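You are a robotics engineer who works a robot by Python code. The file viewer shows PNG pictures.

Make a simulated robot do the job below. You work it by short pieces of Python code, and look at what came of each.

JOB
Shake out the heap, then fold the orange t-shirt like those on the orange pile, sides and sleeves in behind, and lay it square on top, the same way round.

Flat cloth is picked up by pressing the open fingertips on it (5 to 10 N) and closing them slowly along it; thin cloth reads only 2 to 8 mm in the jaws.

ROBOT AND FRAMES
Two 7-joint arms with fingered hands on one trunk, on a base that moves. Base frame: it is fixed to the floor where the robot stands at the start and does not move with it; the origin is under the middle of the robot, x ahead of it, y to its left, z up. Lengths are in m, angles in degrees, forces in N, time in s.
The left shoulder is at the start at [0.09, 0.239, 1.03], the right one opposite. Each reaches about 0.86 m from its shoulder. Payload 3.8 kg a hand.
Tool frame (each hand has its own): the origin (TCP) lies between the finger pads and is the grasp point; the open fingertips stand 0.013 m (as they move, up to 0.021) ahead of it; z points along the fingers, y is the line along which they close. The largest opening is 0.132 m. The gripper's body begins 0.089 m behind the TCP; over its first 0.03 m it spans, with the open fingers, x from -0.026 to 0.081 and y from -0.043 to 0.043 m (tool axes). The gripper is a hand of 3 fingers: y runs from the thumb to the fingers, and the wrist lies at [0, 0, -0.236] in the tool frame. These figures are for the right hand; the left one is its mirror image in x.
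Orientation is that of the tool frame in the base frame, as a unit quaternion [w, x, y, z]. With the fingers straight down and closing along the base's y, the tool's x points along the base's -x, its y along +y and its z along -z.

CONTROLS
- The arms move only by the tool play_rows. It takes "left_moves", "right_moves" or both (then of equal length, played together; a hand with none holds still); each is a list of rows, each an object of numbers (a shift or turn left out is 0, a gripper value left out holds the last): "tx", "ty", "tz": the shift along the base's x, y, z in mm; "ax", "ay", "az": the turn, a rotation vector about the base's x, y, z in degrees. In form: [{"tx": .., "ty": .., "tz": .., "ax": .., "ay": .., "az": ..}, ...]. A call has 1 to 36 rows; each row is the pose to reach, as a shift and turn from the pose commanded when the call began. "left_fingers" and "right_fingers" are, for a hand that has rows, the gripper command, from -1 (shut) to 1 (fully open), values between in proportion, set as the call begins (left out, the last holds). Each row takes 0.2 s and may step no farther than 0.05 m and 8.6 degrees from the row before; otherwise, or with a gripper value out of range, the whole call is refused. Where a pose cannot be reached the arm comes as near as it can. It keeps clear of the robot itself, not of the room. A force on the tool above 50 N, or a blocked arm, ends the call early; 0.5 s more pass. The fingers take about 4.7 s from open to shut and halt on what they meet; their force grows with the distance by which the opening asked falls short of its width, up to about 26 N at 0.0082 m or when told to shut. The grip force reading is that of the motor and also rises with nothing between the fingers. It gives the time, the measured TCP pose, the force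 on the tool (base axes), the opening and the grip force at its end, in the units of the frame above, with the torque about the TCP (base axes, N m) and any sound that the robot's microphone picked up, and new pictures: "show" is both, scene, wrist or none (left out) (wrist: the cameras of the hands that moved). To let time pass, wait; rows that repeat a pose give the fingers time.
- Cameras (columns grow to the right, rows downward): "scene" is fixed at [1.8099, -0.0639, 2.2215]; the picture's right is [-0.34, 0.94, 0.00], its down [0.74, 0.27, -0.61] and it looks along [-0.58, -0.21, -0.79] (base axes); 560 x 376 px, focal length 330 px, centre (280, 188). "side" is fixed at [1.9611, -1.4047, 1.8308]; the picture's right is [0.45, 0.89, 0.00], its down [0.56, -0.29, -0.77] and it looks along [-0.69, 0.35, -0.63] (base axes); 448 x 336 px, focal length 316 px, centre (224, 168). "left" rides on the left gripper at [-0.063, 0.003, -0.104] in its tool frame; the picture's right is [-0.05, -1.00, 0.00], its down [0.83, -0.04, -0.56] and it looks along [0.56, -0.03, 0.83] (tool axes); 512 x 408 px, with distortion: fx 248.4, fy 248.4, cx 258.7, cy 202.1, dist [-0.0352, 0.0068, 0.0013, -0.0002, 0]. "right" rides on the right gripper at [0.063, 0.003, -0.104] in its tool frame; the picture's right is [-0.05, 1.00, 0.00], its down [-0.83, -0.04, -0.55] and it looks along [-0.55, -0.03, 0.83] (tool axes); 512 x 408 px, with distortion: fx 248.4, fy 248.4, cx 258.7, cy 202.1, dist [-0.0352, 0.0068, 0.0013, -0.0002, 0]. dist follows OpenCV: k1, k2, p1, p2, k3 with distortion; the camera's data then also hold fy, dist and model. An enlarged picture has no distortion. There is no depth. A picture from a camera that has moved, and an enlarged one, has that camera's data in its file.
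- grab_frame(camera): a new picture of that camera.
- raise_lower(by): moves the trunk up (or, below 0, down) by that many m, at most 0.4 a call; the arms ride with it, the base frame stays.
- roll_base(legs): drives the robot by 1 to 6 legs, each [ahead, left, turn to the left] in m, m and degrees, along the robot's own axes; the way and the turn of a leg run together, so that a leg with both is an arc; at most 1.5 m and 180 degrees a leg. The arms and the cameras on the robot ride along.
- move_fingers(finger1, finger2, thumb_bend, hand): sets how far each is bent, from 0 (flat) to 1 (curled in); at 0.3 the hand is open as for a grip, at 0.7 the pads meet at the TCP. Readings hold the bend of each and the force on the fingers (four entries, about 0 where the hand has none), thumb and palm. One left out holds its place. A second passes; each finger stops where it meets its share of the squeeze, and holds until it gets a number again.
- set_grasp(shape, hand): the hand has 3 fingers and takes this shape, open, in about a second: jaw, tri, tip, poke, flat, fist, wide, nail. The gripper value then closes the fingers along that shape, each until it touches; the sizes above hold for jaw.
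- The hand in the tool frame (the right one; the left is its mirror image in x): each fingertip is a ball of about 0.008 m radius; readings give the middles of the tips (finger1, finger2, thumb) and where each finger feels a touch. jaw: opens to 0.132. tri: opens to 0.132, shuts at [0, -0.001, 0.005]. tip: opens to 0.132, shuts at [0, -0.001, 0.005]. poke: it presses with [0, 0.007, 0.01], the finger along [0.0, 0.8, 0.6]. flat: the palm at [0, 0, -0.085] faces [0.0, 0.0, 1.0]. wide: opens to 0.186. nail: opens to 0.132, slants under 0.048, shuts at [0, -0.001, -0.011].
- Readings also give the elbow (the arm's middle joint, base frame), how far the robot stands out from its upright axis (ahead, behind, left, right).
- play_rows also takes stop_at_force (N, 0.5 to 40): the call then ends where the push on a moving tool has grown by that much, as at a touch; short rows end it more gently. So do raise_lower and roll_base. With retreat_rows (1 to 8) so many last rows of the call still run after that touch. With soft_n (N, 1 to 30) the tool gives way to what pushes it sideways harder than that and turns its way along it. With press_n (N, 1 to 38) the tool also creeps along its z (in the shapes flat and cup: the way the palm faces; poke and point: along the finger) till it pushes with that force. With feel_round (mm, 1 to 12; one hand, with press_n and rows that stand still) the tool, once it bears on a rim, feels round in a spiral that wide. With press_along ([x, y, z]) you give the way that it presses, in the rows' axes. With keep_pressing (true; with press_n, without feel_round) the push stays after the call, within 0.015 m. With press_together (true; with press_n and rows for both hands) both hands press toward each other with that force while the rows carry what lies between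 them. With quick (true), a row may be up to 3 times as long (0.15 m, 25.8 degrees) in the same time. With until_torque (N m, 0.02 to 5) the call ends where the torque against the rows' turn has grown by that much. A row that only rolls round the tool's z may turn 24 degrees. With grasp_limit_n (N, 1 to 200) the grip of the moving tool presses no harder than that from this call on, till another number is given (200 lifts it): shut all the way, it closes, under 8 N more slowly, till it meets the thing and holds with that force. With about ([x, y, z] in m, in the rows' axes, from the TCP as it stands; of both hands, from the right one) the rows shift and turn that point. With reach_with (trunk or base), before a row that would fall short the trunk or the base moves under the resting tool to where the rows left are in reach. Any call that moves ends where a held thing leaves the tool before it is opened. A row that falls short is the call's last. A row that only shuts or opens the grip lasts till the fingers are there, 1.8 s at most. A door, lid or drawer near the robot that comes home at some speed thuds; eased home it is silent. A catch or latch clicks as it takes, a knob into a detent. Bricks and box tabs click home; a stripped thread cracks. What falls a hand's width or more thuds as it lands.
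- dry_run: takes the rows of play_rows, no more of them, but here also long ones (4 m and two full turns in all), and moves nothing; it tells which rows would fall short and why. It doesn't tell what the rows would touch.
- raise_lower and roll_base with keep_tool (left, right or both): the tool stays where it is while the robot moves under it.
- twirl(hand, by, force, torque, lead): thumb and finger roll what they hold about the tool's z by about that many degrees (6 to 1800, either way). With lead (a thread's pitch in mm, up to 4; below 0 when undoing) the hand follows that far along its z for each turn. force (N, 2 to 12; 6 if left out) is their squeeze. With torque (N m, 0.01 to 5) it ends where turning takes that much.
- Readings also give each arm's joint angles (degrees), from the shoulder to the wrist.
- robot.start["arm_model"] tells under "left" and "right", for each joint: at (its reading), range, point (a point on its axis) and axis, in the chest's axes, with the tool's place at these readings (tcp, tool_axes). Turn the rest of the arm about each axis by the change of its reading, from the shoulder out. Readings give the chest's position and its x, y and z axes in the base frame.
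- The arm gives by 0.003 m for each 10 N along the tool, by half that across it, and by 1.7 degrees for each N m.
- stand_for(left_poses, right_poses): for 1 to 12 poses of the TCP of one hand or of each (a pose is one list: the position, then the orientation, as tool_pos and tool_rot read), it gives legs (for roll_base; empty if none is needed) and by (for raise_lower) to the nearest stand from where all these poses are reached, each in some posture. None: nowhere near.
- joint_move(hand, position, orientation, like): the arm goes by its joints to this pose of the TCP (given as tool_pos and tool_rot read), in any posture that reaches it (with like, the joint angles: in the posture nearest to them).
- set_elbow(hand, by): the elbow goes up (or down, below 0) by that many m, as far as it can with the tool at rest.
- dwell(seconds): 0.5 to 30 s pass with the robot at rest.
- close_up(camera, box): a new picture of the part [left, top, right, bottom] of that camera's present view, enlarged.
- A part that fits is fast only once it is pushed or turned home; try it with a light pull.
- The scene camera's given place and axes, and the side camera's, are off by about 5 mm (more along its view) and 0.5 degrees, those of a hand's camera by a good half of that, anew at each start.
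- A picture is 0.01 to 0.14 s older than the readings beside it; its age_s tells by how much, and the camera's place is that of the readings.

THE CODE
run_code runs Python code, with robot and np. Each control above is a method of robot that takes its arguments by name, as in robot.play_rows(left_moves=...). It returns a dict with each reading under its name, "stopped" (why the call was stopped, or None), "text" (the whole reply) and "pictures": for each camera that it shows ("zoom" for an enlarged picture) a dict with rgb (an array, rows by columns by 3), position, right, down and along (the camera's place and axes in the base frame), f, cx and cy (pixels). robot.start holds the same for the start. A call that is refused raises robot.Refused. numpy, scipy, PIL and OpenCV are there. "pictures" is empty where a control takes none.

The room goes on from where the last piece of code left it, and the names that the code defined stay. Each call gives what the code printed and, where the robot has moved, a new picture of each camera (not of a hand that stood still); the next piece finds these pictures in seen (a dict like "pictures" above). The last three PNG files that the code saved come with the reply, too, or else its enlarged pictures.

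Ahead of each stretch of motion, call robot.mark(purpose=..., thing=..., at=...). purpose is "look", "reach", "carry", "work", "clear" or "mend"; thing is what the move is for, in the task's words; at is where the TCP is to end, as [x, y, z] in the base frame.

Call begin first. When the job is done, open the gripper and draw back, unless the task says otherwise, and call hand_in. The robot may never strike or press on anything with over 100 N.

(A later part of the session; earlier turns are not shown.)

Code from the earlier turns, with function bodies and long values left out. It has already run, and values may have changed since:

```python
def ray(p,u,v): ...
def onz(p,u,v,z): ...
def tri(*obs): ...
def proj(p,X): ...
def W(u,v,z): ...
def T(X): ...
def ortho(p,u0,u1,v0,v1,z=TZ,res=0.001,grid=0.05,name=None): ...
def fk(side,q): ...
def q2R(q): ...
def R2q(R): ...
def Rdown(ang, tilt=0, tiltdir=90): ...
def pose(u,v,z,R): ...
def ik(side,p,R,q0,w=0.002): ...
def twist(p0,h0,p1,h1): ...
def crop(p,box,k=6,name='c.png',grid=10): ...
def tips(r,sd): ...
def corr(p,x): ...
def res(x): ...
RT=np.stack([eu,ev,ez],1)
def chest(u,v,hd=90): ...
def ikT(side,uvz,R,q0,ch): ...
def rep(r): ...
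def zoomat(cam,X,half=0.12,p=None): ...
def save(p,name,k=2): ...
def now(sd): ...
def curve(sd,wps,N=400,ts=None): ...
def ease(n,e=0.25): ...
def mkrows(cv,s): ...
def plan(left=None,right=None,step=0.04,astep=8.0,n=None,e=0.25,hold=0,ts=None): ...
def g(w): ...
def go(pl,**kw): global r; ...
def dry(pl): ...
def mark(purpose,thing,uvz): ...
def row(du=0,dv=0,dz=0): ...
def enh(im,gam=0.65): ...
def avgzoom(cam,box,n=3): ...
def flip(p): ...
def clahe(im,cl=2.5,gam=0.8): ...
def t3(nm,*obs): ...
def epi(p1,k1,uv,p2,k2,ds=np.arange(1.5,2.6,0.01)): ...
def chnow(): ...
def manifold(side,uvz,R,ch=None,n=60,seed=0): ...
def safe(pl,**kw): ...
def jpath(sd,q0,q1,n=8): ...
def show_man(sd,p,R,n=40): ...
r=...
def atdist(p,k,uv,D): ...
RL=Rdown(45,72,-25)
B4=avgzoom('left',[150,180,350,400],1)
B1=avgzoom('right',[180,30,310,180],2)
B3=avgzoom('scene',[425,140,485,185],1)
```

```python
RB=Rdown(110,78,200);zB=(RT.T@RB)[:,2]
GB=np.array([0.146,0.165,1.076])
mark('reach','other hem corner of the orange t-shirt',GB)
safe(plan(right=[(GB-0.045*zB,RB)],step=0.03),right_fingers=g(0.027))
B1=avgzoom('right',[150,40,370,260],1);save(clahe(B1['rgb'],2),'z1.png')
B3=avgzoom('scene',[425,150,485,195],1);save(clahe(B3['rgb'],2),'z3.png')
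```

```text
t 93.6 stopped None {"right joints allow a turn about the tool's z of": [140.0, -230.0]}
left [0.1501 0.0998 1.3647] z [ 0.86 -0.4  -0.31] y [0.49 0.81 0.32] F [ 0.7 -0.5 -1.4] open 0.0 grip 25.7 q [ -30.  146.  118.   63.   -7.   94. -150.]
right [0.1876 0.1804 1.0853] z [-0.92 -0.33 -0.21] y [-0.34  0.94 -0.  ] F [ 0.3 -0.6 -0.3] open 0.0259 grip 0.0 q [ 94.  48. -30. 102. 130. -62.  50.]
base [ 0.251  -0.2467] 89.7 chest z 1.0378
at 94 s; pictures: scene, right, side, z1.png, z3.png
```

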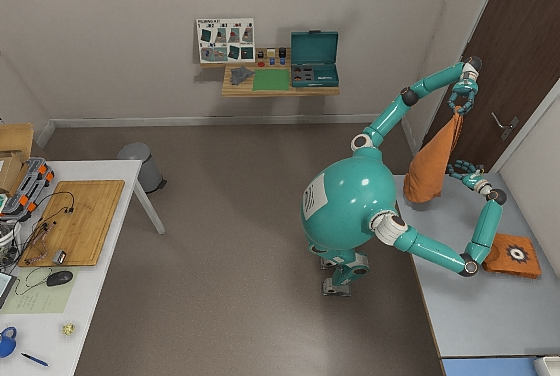

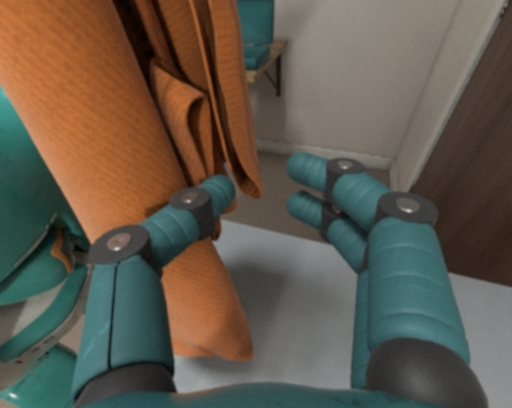

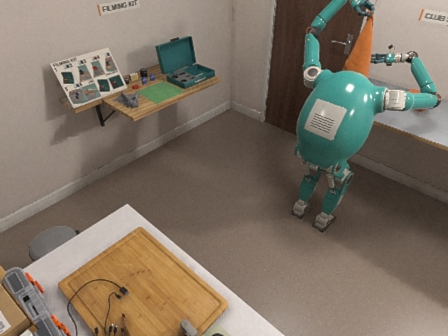

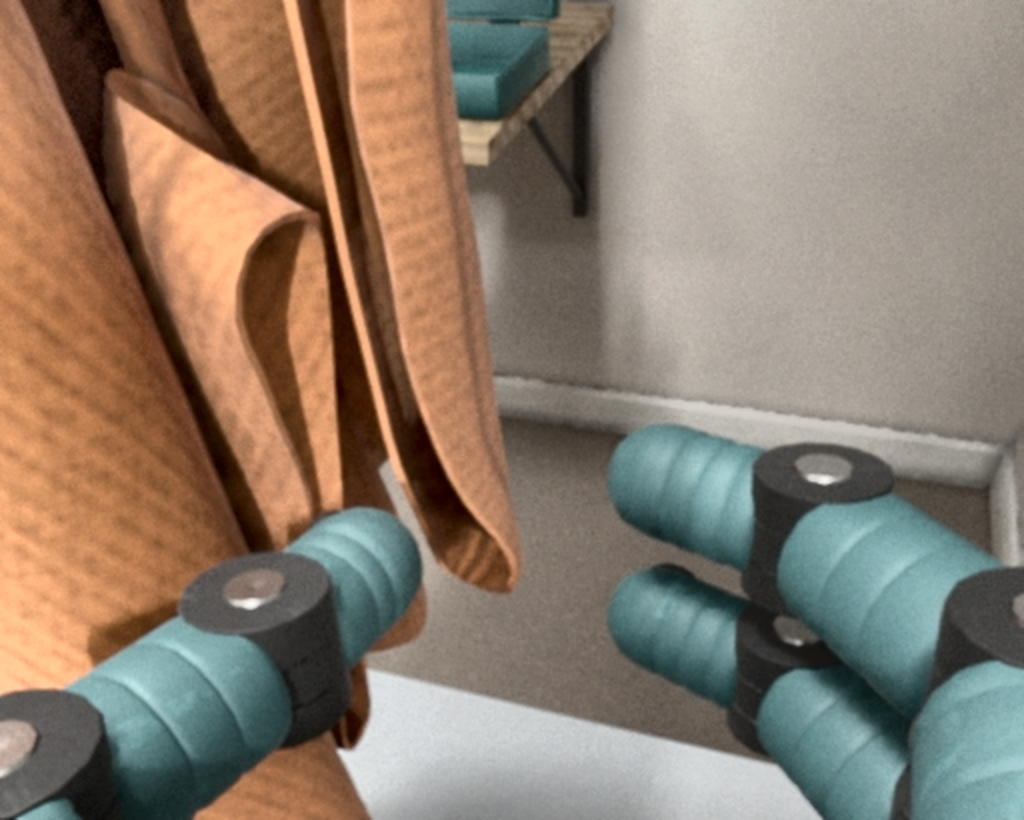

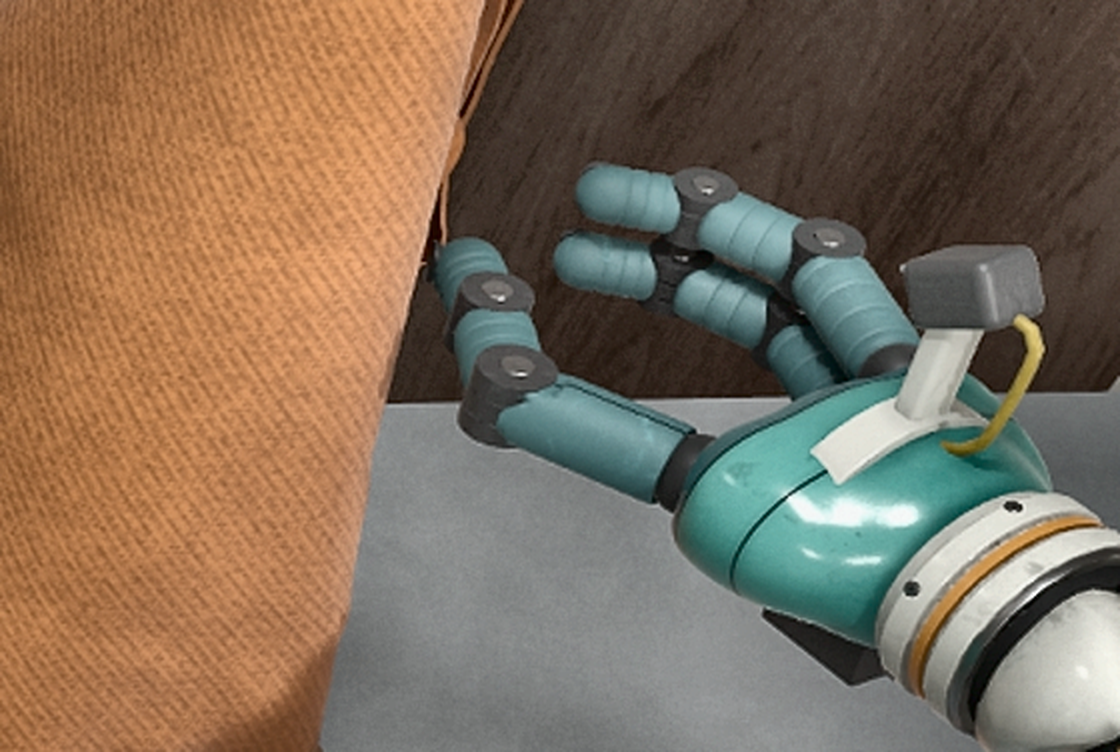

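```python
print(proj(B1,W(0.1607,0.1724,1.0577))*2,proj(B1,W(0.1751,0.1489,1.1238))*2)
def intool(sd,X): return q2R(r[sd+'_tool_rot']).T@(X-np.array(r[sd+'_tool_pos']))
for nm,uv in [('corner',(516,575)),('inner low',(435,555)),('inner 2cm up',(395,465)),('cuff edge',(342,480))]:
    o,d=ray(B1,uv[0]/2,uv[1]/2)
    print(nm,[(intool('right',o+d*s_)*1000).round() for s_ in (0.13,0.145,0.16,0.175)])
print(intool('right',W(0.1607,0.1724,1.0577))*1000,intool('right',W(0.1751,0.1489,1.1238))*1000)
```

```text
[[529.062  565.1704]] [[291.857  213.1356]]
corner [array([-6., -0.,  6.]), array([-14.,  -1.,  18.]), array([-22.,  -1.,  31.]), array([-30.,  -1.,  44.])]
inner low [array([ -3., -12.,   7.]), array([-10., -13.,  20.]), array([-18., -15.,  33.]), array([-25., -16.,  46.])]
inner 2cm up [array([  9., -17.,  12.]), array([  3., -19.,  26.]), array([ -3., -21.,  39.]), array([ -9., -23.,  53.])]
cuff edge [array([  8., -24.,  10.]), array([  2., -27.,  24.]), array([ -5., -30.,  37.]), array([-11., -33.,  50.])]
[-21.0071   1.5894  33.2611] [ 42.379  -25.394   13.6929]
at 94 s; pictures: none, as the robot has not moved
```

```python
def toolmove(sd,*ds):
    p,R=now(sd);return [(p+RT.T@R@(np.array(d)/1000),None) for d in ds]
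safe(plan(right=toolmove('right',(-1,-1,13),(-2,-11,21),(-3,-11,50)),step=0.012))
B1=avgzoom('right',[150,40,370,260],1);save(clahe(B1['rgb'],2),'z1.png')
```

```text
t 95.4 stopped None {"right joints allow a turn about the tool's z of": [140.0, -240.0]}
left [0.1498 0.0999 1.3646] z [ 0.86 -0.4  -0.31] y [0.49 0.81 0.32] F [ 0.7 -0.5 -1.3] open 0.0 grip 25.9 q [ -30.  146.  118.   63.   -7.   94. -150.]
right [0.1456 0.153  1.0714] z [-0.92 -0.33 -0.21] y [-0.34  0.94 -0.  ] F [-0.1 -0.6 -0.9] open 0.0266 grip 0.0 q [ 95.  44. -34. 107. 124. -56.  55.]
base [ 0.251  -0.2467] 89.7 chest z 1.0378
at 96 s; pictures: scene, right, side, z1.png
```

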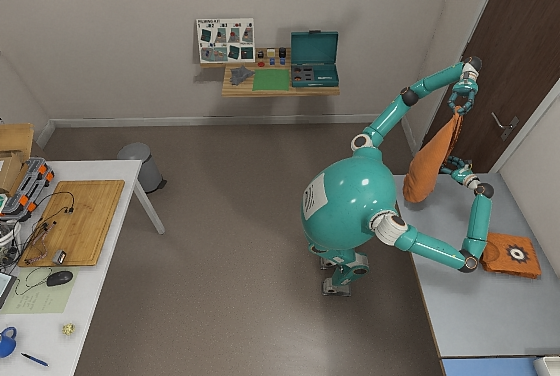

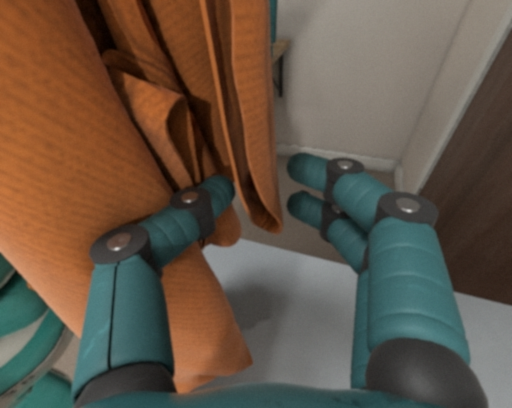

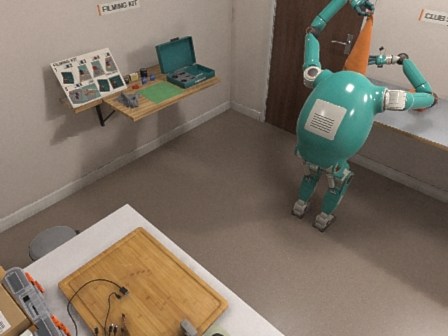

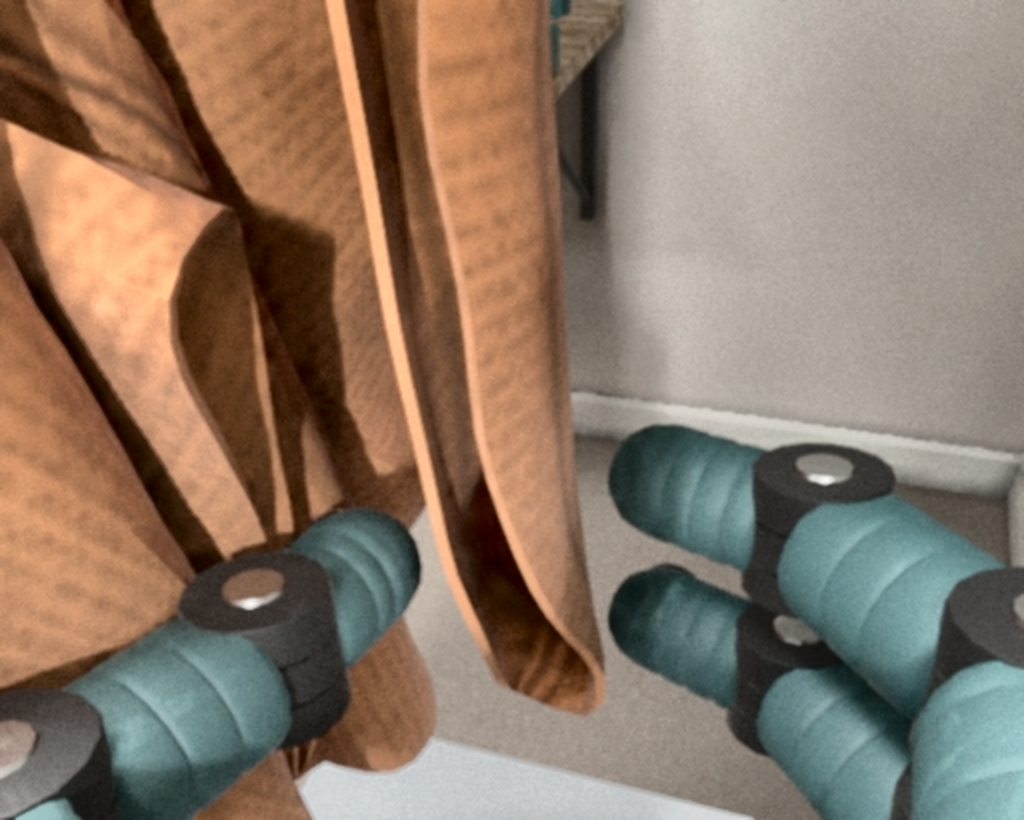

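```python
o,d=ray(B1,560/2,705/2);print([(intool('right',o+d*s_)*1000).round() for s_ in (0.105,0.118,0.13)])
safe(plan(right=toolmove('right',(0,0,6)),step=0.004,hold=1),right_fingers=-1)
B1=avgzoom('right',[150,40,370,260],1);save(clahe(B1['rgb'],2),'z1.png')
```

```text
[array([ -5.,   4., -25.]), array([-13.,   5., -15.]), array([-21.,   5.,  -6.])]
t 97.5 stopped None {"right joints allow a turn about the tool's z of": [140.0, -240.0]}
left [0.1499 0.0999 1.3646] z [ 0.86 -0.4  -0.31] y [0.49 0.81 0.32] F [ 0.7 -0.5 -1.4] open 0.0 grip 25.7 q [ -30.  146.  118.   63.   -7.   94. -150.]
right [0.141  0.1519 1.0705] z [-0.92 -0.33 -0.21] y [-0.34  0.94 -0.  ] F [ 0.1 -0.3 -0.7] open 0.0007 grip 0.1 q [ 95.  44. -35. 107. 124. -55.  55.]
base [ 0.251  -0.2467] 89.7 chest z 1.0378
at 98 s; pictures: scene, right, side, z1.png
```

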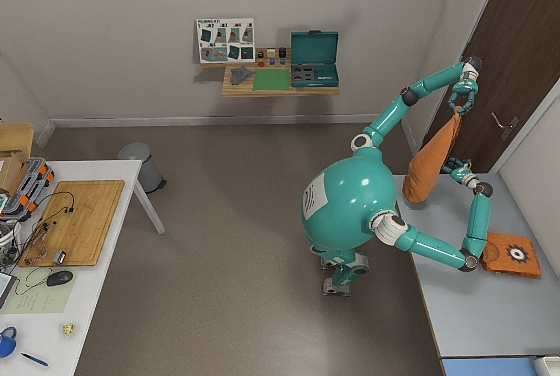

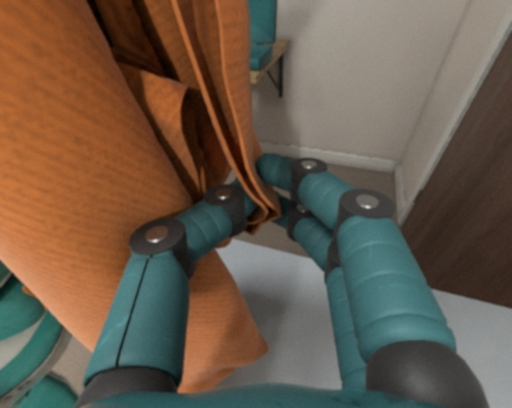

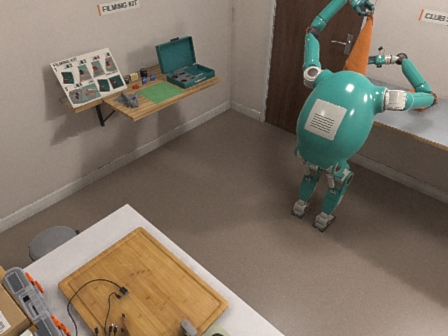

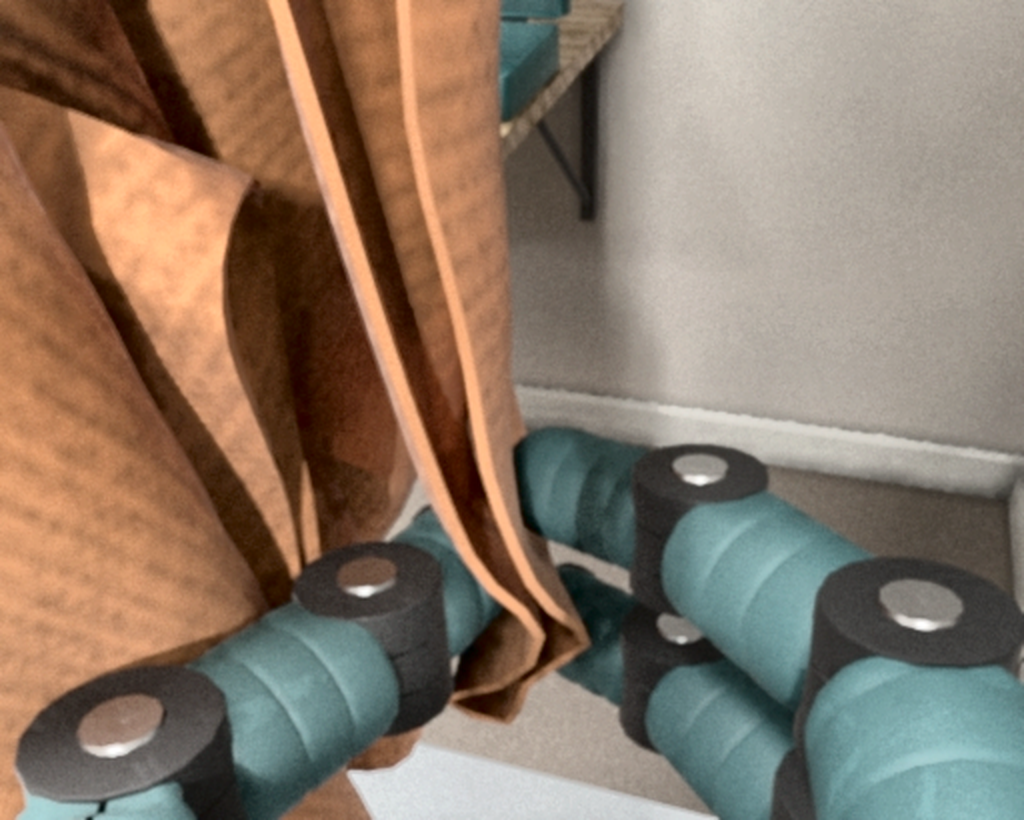

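```python
def gaps(pl):
    pL=np.array(r['left_tool_pos']);pR=np.array(r['right_tool_pos'])
    f=lambda w:np.array([w['tx'],w['ty'],w['tz']])/1000
    return np.array([np.linalg.norm(pL+f(a_)-pR-f(b_)) for a_,b_ in zip(pl['left_moves'],pl['right_moves'])]).round(3)
pl=plan(left=[((0.12,0.11,1.35),Rdown(45,65,-20)),((0.085,0.125,1.325),Rdown(45,55,-15)),((0.07,0.13,1.30),Rdown(45,48,-10))],
        right=[((0.255,0.18,1.115),Rdown(100,70,180)),((0.34,0.175,1.215),Rdown(92,60,155)),((0.36,0.15,1.30),Rdown(88,52,135))],ts=[0,1,2,3],step=0.03)
print(gaps(pl));dry(pl)
```

```text
[0.298 0.295 0.292 0.288 0.284 0.281 0.279 0.277 0.277 0.279 0.282 0.282
 0.284 0.286 0.288 0.29  0.29  0.291]
rows 18 every row is in reach
left fingertips at the last pose, as now bent (base frame): [[0.519, 0.243, 1.304], [0.503, 0.253, 1.29], [0.507, 0.239, 1.294]]
right fingertips at the last pose, as now bent (base frame): [[0.757, 0.365, 1.306], [0.772, 0.376, 1.292], [0.767, 0.361, 1.294]]
at 99 s; pictures: scene, side
```

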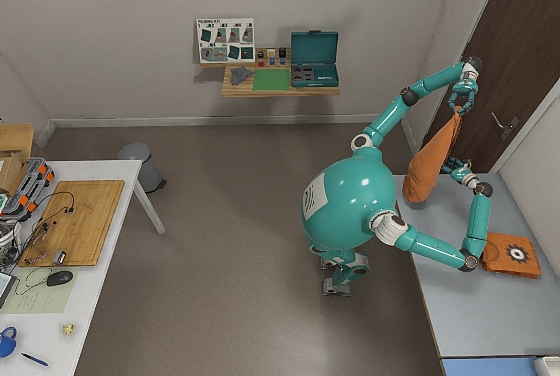

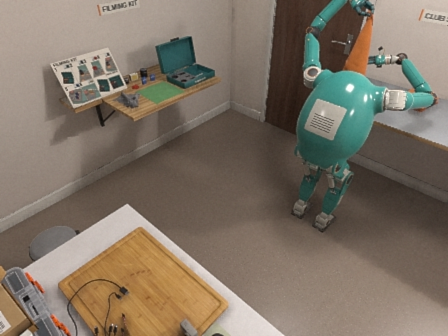

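```python
mark('work','shake out the t-shirt: spread it by both hem corners',(0.36,0.15,1.30))
go(pl)
B2=avgzoom('side',[335,0,448,95],1);B3=avgzoom('scene',[400,95,530,230],1)
save(clahe(B2['rgb'],2),'z2.png',2.4);save(clahe(B3['rgb'],2),'z3.png')
```

```text
t 102.7 stopped None {"left joints allow a turn about the tool's z of": [10.0, -360.0], "right joints allow a turn about the tool's z of": [90.0, -260.0]}
left [0.07   0.13   1.2996] z [ 0.73 -0.13 -0.67] y [0.52 0.74 0.43] F [ 2.7 -0.4 -0.3] open 0.0 grip 25.5 q [ -24.  140.  114.   63.  -28.  110. -162.]
right [0.3588 0.1497 1.2995] z [-0.56  0.55 -0.62] y [0.22 0.82 0.54] F [-2.6  0.3 -0.5] open 0.0 grip 26.5 q [144.  73. -33. 104. 109. -98.  83.]
base [ 0.2511 -0.2466] 89.7 chest z 1.0382
at 104 s; pictures: scene, right, left, side, z2.png, z3.png
```

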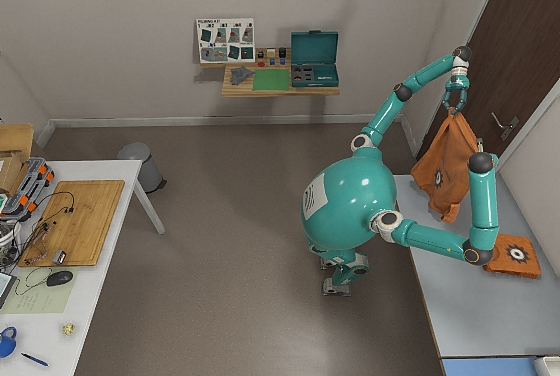

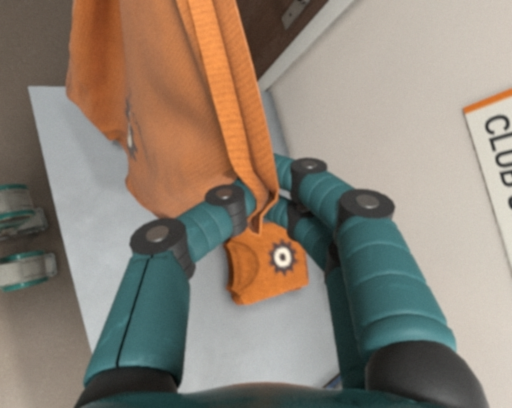

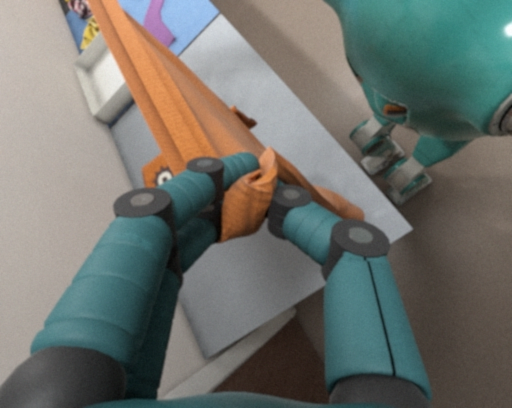

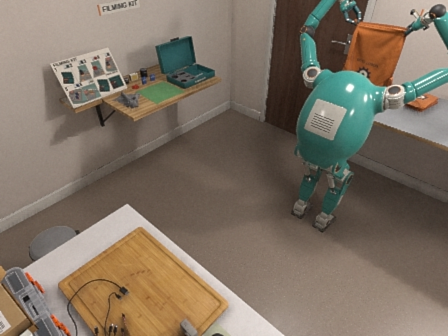

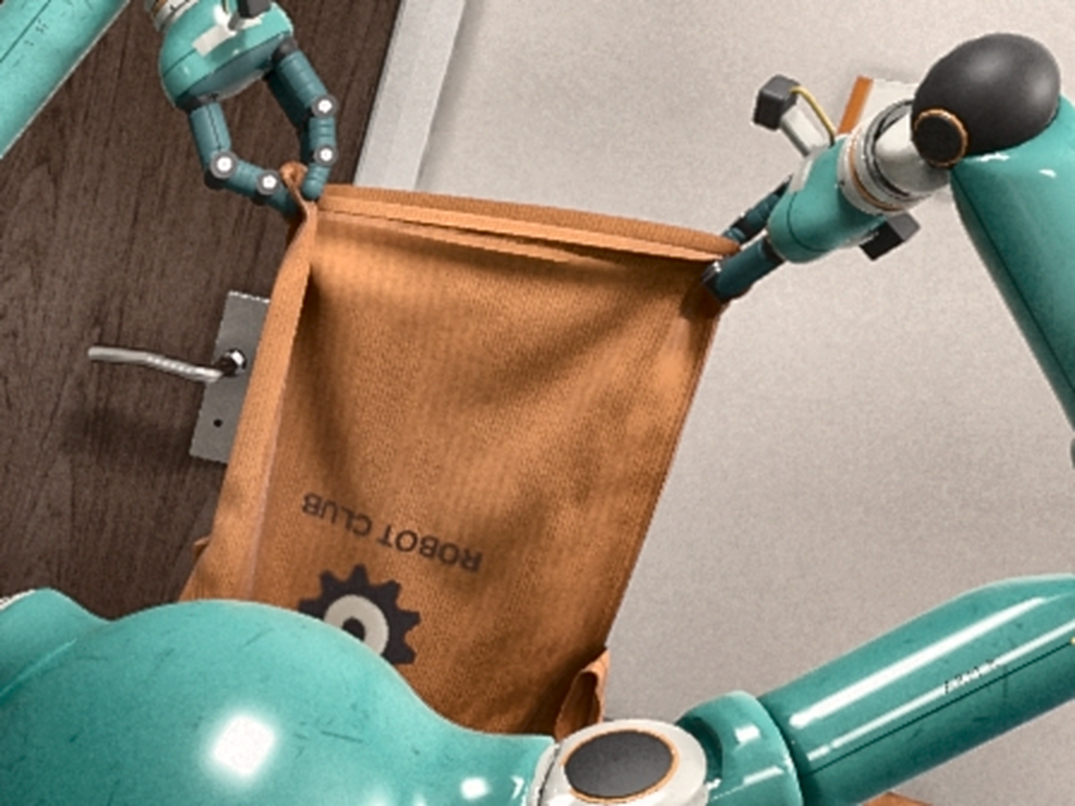

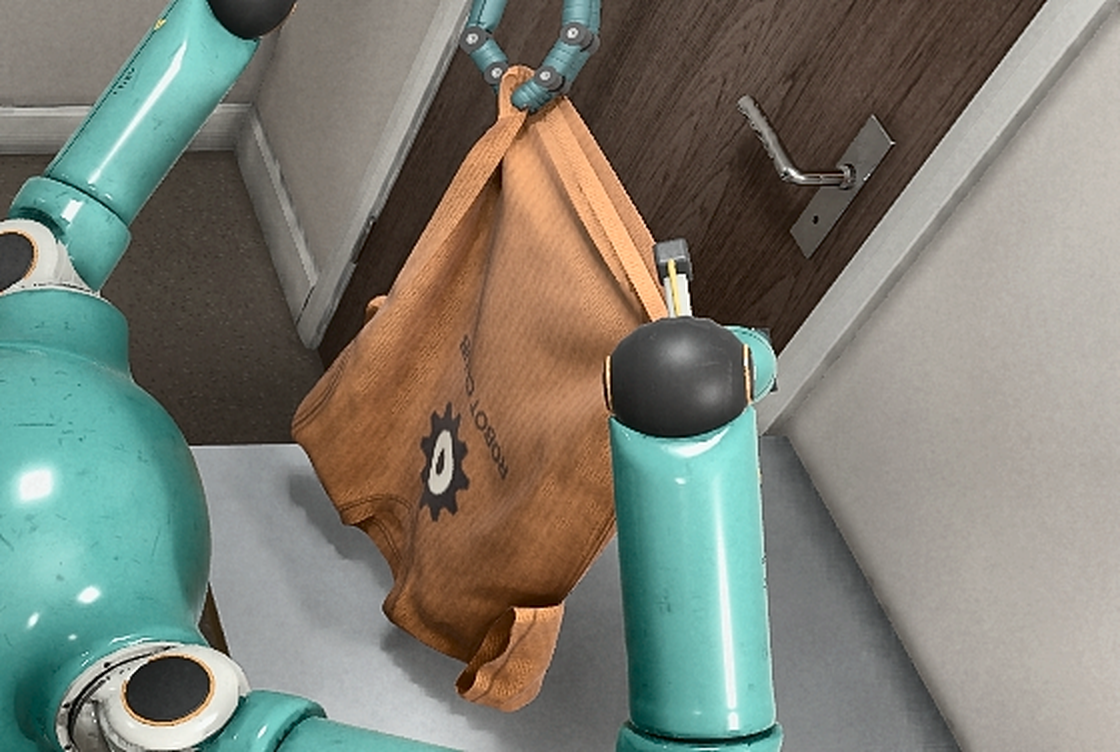

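```python
B3=avgzoom('scene',[405,150,485,230],1);B1=avgzoom('right',[50,20,290,240],1)
save(clahe(B1['rgb'],2),'z1.png');save(clahe(B3['rgb'],2),'z3.png')
for v in (0.35,0.40,0.45,0.50):
    for RL in (Rdown(60,62,45),Rdown(75,72,70),Rdown(80,80,80)):
        pl=plan(left=[((0.05,v,1.27),RL)],right=[((0.335,v,1.27),Rdown(90,70,105))])
        print(v,robot.dry_run(**pl)['text'].split('\n')[0][:170])
```

```text
0.35 every row is in reach
0.35 every row is in reach
0.35 every row is in reach
0.4 left hand would fall short: row 6, 7, 8, 9 (row 6: joint 2, 7 at its end (1 is at the shoulder); short by 0.026 m and 4.0 degrees; another posture of the arm reaches the 
0.4 every row is in reach
0.4 every row is in reach
0.45 left hand would fall short: row 5, 6, 7, 8, 9, 10 (row 5: joint 2, 7 at its end (1 is at the shoulder); short by 0.04 m and 6.0 degrees; another posture of the arm reache
0.45 every row is in reach
0.45 every row is in reach
0.5 left hand would fall short: row 4, 5, 6, 7, 8, 9, 10, 11, 12 (row 4: joint 2, 7 at its end (1 is at the shoulder); short by 0.01 m and 1.0 degrees; another posture of the
0.5 left hand would fall short: row 10, 11, 12 (row 10: joint 2 at its end (1 is at the shoulder); short by 0.005 m and 1.0 degrees; another posture of the arm reaches the la
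0.5 left hand would fall short: row 13 (row 13: joint 2 at its end (1 is at the shoulder); short by 0.008 m and 2.0 degrees; another posture of the arm reaches the last pose;
at 106 s; pictures: scene, side, z1.png, z3.png
```

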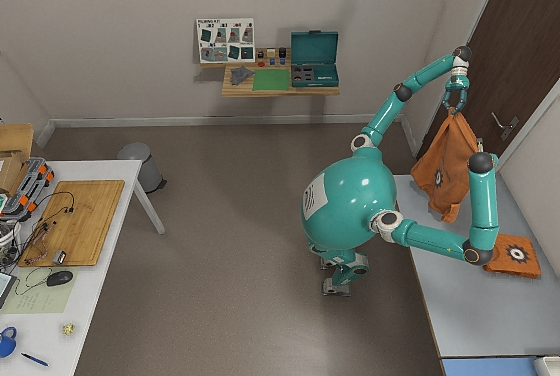

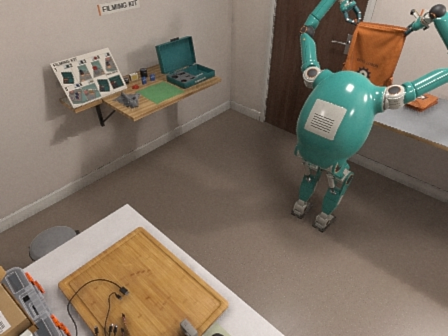

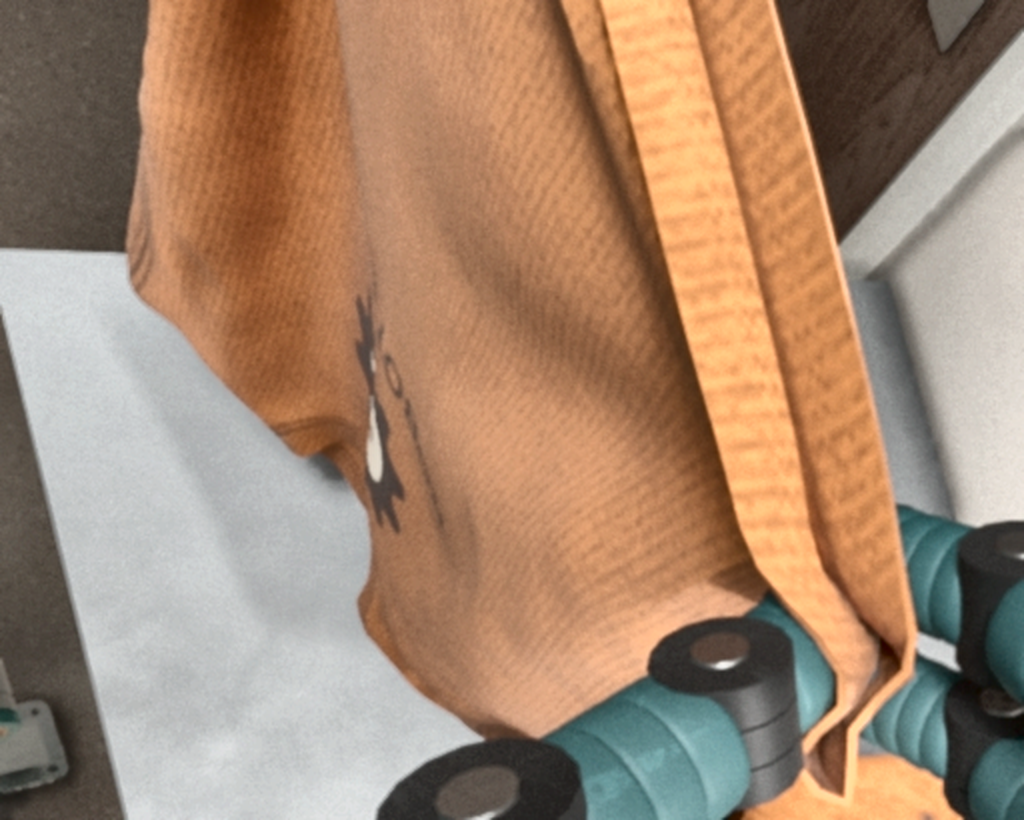

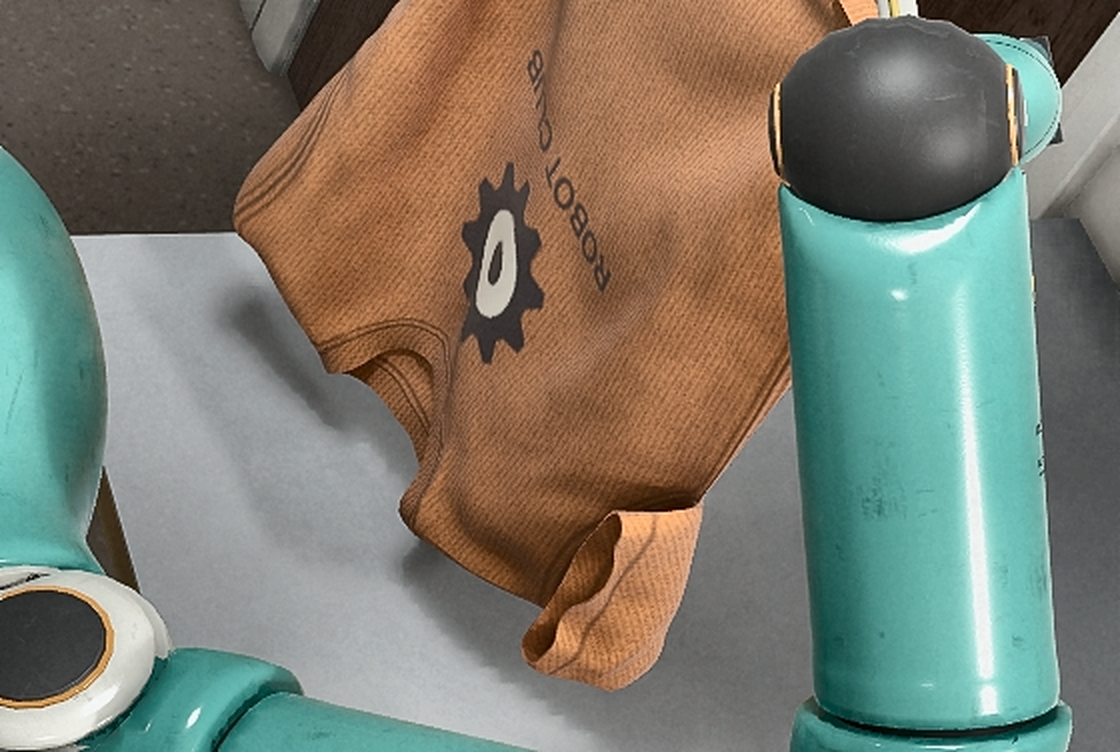

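```python
t3('tipA',(B3,2,(330,372)),(B1,2,(303,456)))
t3('shA',(B3,2,(236,228)),(B1,2,(132,288)))
t3('tipB',(B3,2,(401,512)),(B1,2,(360,610)))
t3('logo',(B3,2,(496,265)),(B1,2,(375,430)))
t3('cuffB top',(B3,2,(618,512)),(B2,2.4,(592,672)))
t3('armpitB',(B3,2,(700,503)),(B2,2.4,(607,650)))
for z in (0.85,0.88,0.91): print(z,T(onz(B3,528/2,655/2,z)),T(onz(B3,610/2,688/2,z)))
```

```text
tipA [0.1509 0.1214 0.851 ] [0.0064 0.0064]
shA [0.0852 0.0673 0.9011] [0.003 0.003]
tipB [0.2446 0.1312 0.8542] [0.0035 0.0035]
logo [0.2041 0.1375 1.01  ] [0.0055 0.0055]
cuffB top [0.3671 0.1338 1.0274] [0.0035 0.0035]
armpitB [0.3636 0.1722 1.0301] [0.0027 0.0027]
0.85 [0.3302 0.1709 0.85  ] [0.3508 0.2068 0.85  ]
0.88 [0.3488 0.1537 0.88  ] [0.369  0.1887 0.88  ]
0.91 [0.3675 0.1364 0.91  ] [0.3872 0.1707 0.91  ]
at 106 s; pictures: none, as the robot has not moved
```

```python
pl=plan(left=[((0.05,0.30,1.30),Rdown(60,62,35)),((0.045,0.455,1.285),Rdown(70,74,70))],right=[((0.333,0.305,1.30),Rdown(90,62,118)),((0.328,0.455,1.285),Rdown(90,70,108))],ts=[0,1,2],step=0.045)
print(gaps(pl))
mark('work','shake out the t-shirt and lay it flat, face down',(0.328,0.455,1.285))
safe(pl)
sh=[row(0,-0.02,0.05),row(0,0.0,-0.01),row(0,-0.02,0.05),row(0,0.0,-0.01),row(),row(),row()]
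d=robot.dry_run(left_moves=sh,right_moves=sh)['text'];print(d)
B2=avgzoom('side',[335,0,448,95],1);B3=avgzoom('scene',[440,100,560,250],1)
save(clahe(B2['rgb'],2),'z2.png',2.4);save(clahe(B3['rgb'],2),'z3.png')
```

```text
[0.289 0.288 0.286 0.284 0.283 0.283 0.283 0.283 0.283 0.283 0.283 0.283]
t 108.6 stopped None {"left joints allow a turn about the tool's z of": [10.0, -330.0], "right joints allow a turn about the tool's z of": [190.0, -230.0]}
left [0.0464 0.4542 1.2857] z [ 0.33  0.9  -0.28] y [0.1  0.26 0.96] F [ 3.3 -0.2 -0.2] open 0.0 grip 26.0 q [ -29.  142.   96.   72.  -90.   47. -158.]
right [0.327  0.4553 1.2848] z [-0.29  0.89 -0.34] y [0.19 0.4  0.9 ] F [-4.2  0.5 -0.2] open 0.0 grip 26.5 q [137.  55. -54.  79.  62. -71.  56.]
base [ 0.251  -0.2467] 89.7 chest z 1.0384
every row is in reach
left fingertips at the last pose, as now bent (base frame): [[0.38, 0.546, 1.287], [0.356, 0.546, 1.287], [0.368, 0.542, 1.277]]
right fingertips at the last pose, as now bent (base frame): [[0.62, 0.64, 1.292], [0.639, 0.652, 1.283], [0.63, 0.641, 1.279]]
at 110 s; pictures: scene, right, left, side, z2.png, z3.png
```

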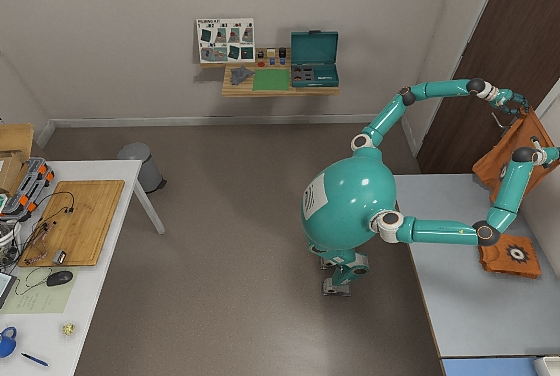

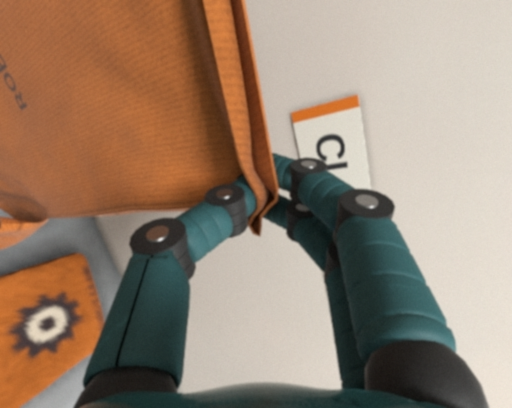

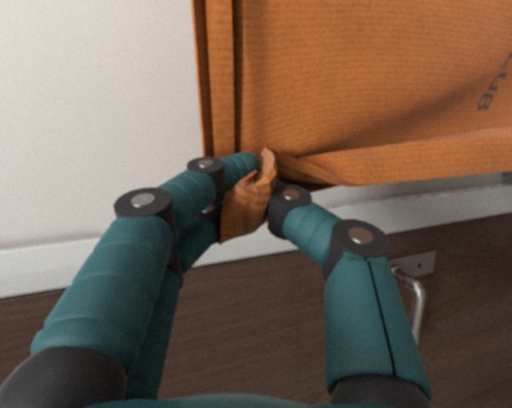

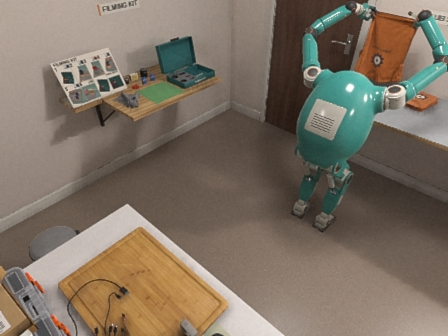

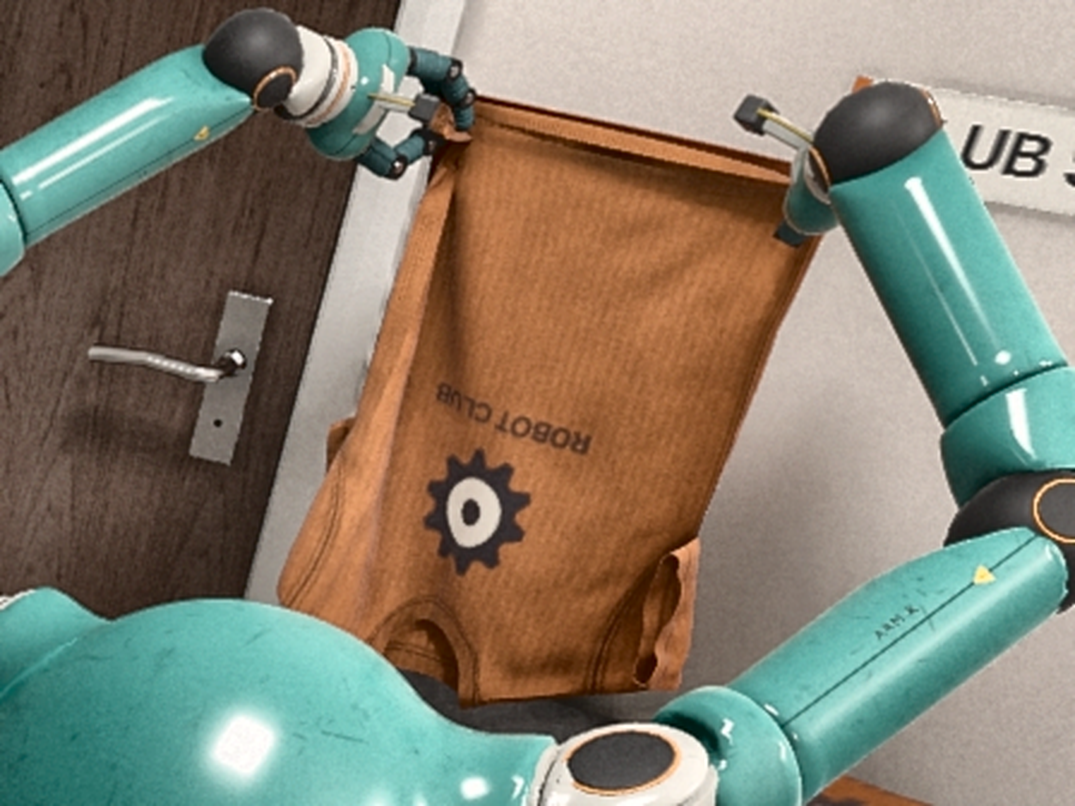

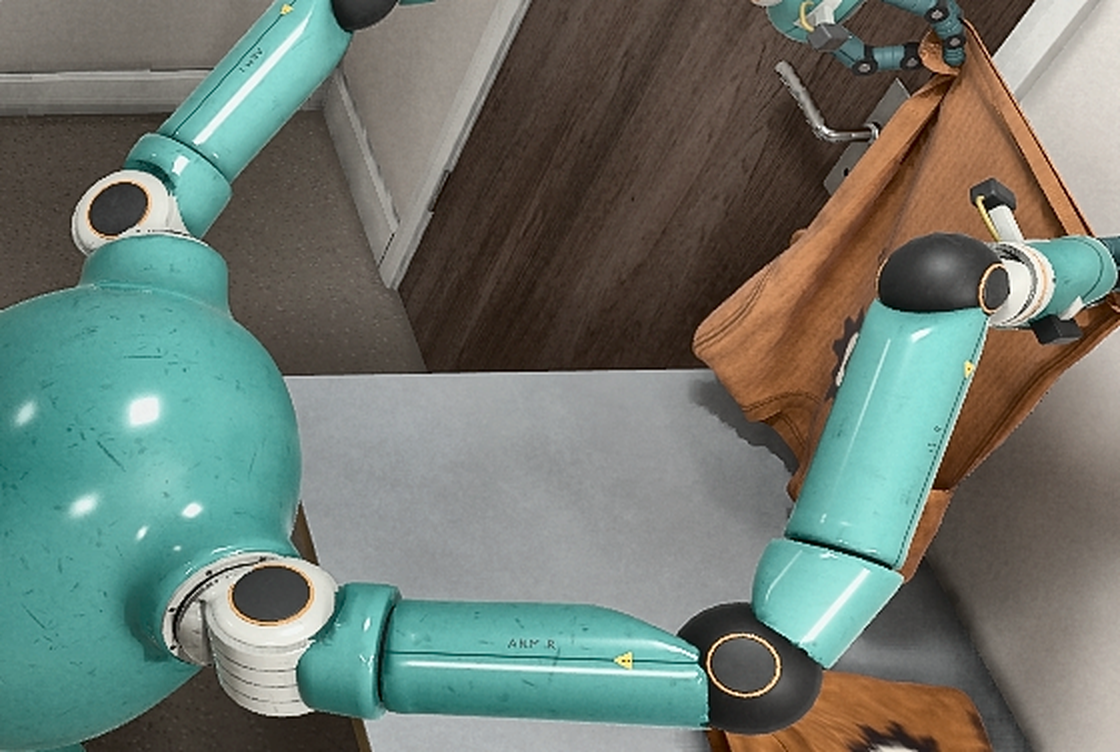

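```python
base=[(0,-0.05,0.06),(0,-0.06,0.0),(0,-0.005,0.07),(0,-0.05,0.005),(0,-0.02,0.06),(0,0,0.005),(0,0,0),(0,0,0),(0,0,0)]
shL=[row(0.002,v,z) for _,v,z in base];shR=[row(-0.002,v,z) for _,v,z in base]
safe(dict(left_moves=shL,right_moves=shR),quick=True)
import time;time.sleep(2)
B2=avgzoom('side',[335,0,448,95],1);B3=avgzoom('scene',[440,100,560,250],1)
save(clahe(B2['rgb'],2),'z2.png',2.4);save(clahe(B3['rgb'],2),'z3.png')
```

```text
NOT MOVED: left hand would fall short: row 3 (row 3: joint 2 at its end (1 is at the shoulder); short by 0.017 m and 0.0 degrees; another posture of the arm reaches the last pose; with reach_with the robot looks for a place from which the rows are in reach)
left fingertips at the last pose, as now bent (base frame): [[0.382, 0.547, 1.287], [0.358, 0.547, 1.287], [0.37, 0.542, 1.277]]
right fingertips at the last pose, as now bent (base frame): [[0.618, 0.639, 1.292], [0.637, 0.652, 1.283], [0.628, 0.64, 1.279]]
Traceback (most recent call last):
  File "code58", line 4, in <module>
    safe(dict(left_moves=shL,right_moves=shR),quick=True)
    ~~~~^^^^^^^^^^^^^^^^^^^^^^^^^^^^^^^^^^^^^^^^^^^^^^^^^
  File "code31", line 4, in safe
    if 'every row is in reach' not in d: print('NOT MOVED:',d);raise SystemExit
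                                                               ^^^^^^^^^^^^^^^^
SystemExit
at 113 s; pictures: scene, side
```

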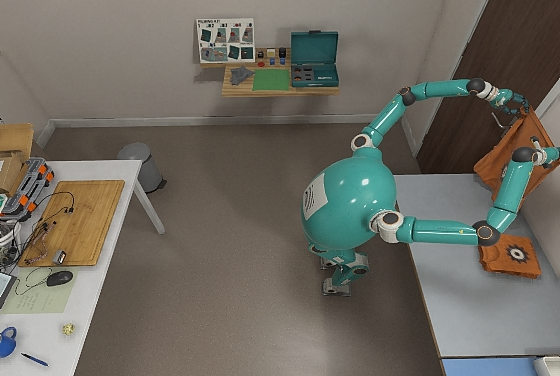

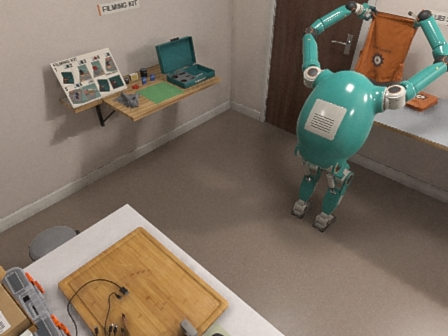

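```python
base=[(0,-0.05,0.05),(0,-0.11,0.0),(0,-0.04,0.06),(0,-0.11,0.005),(0,-0.045,0.055),(0,-0.02,0.01),(0,0,0),(0,0,0),(0,0,0)]
shL=[row(0.002,v,z) for _,v,z in base];shR=[row(-0.002,v,z) for _,v,z in base]
safe(dict(left_moves=shL,right_moves=shR),quick=True)
import time;time.sleep(2)
B2=avgzoom('side',[335,0,448,95],1);B3=avgzoom('scene',[440,100,560,250],1)
save(clahe(B2['rgb'],2),'z2.png',2.4);save(clahe(B3['rgb'],2),'z3.png')
```

```text
t 115.3 stopped None {"left joints allow a turn about the tool's z of": [10.0, -330.0], "right joints allow a turn about the tool's z of": [190.0, -230.0]}
left [0.0479 0.4557 1.2852] z [ 0.33  0.9  -0.28] y [0.1  0.26 0.96] F [ 2.8 -0.1 -0.3] open 0.0 grip 25.9 q [ -29.  143.   96.   72.  -90.   47. -158.]
right [0.3257 0.4548 1.2854] z [-0.29  0.89 -0.34] y [0.19 0.4  0.9 ] F [-3.1  0.5 -0.2] open 0.0 grip 26.1 q [138.  55. -54.  79.  63. -71.  56.]
base [ 0.2511 -0.2466] 89.7 chest z 1.0381
at 119 s; pictures: scene, side, z2.png, z3.png
```

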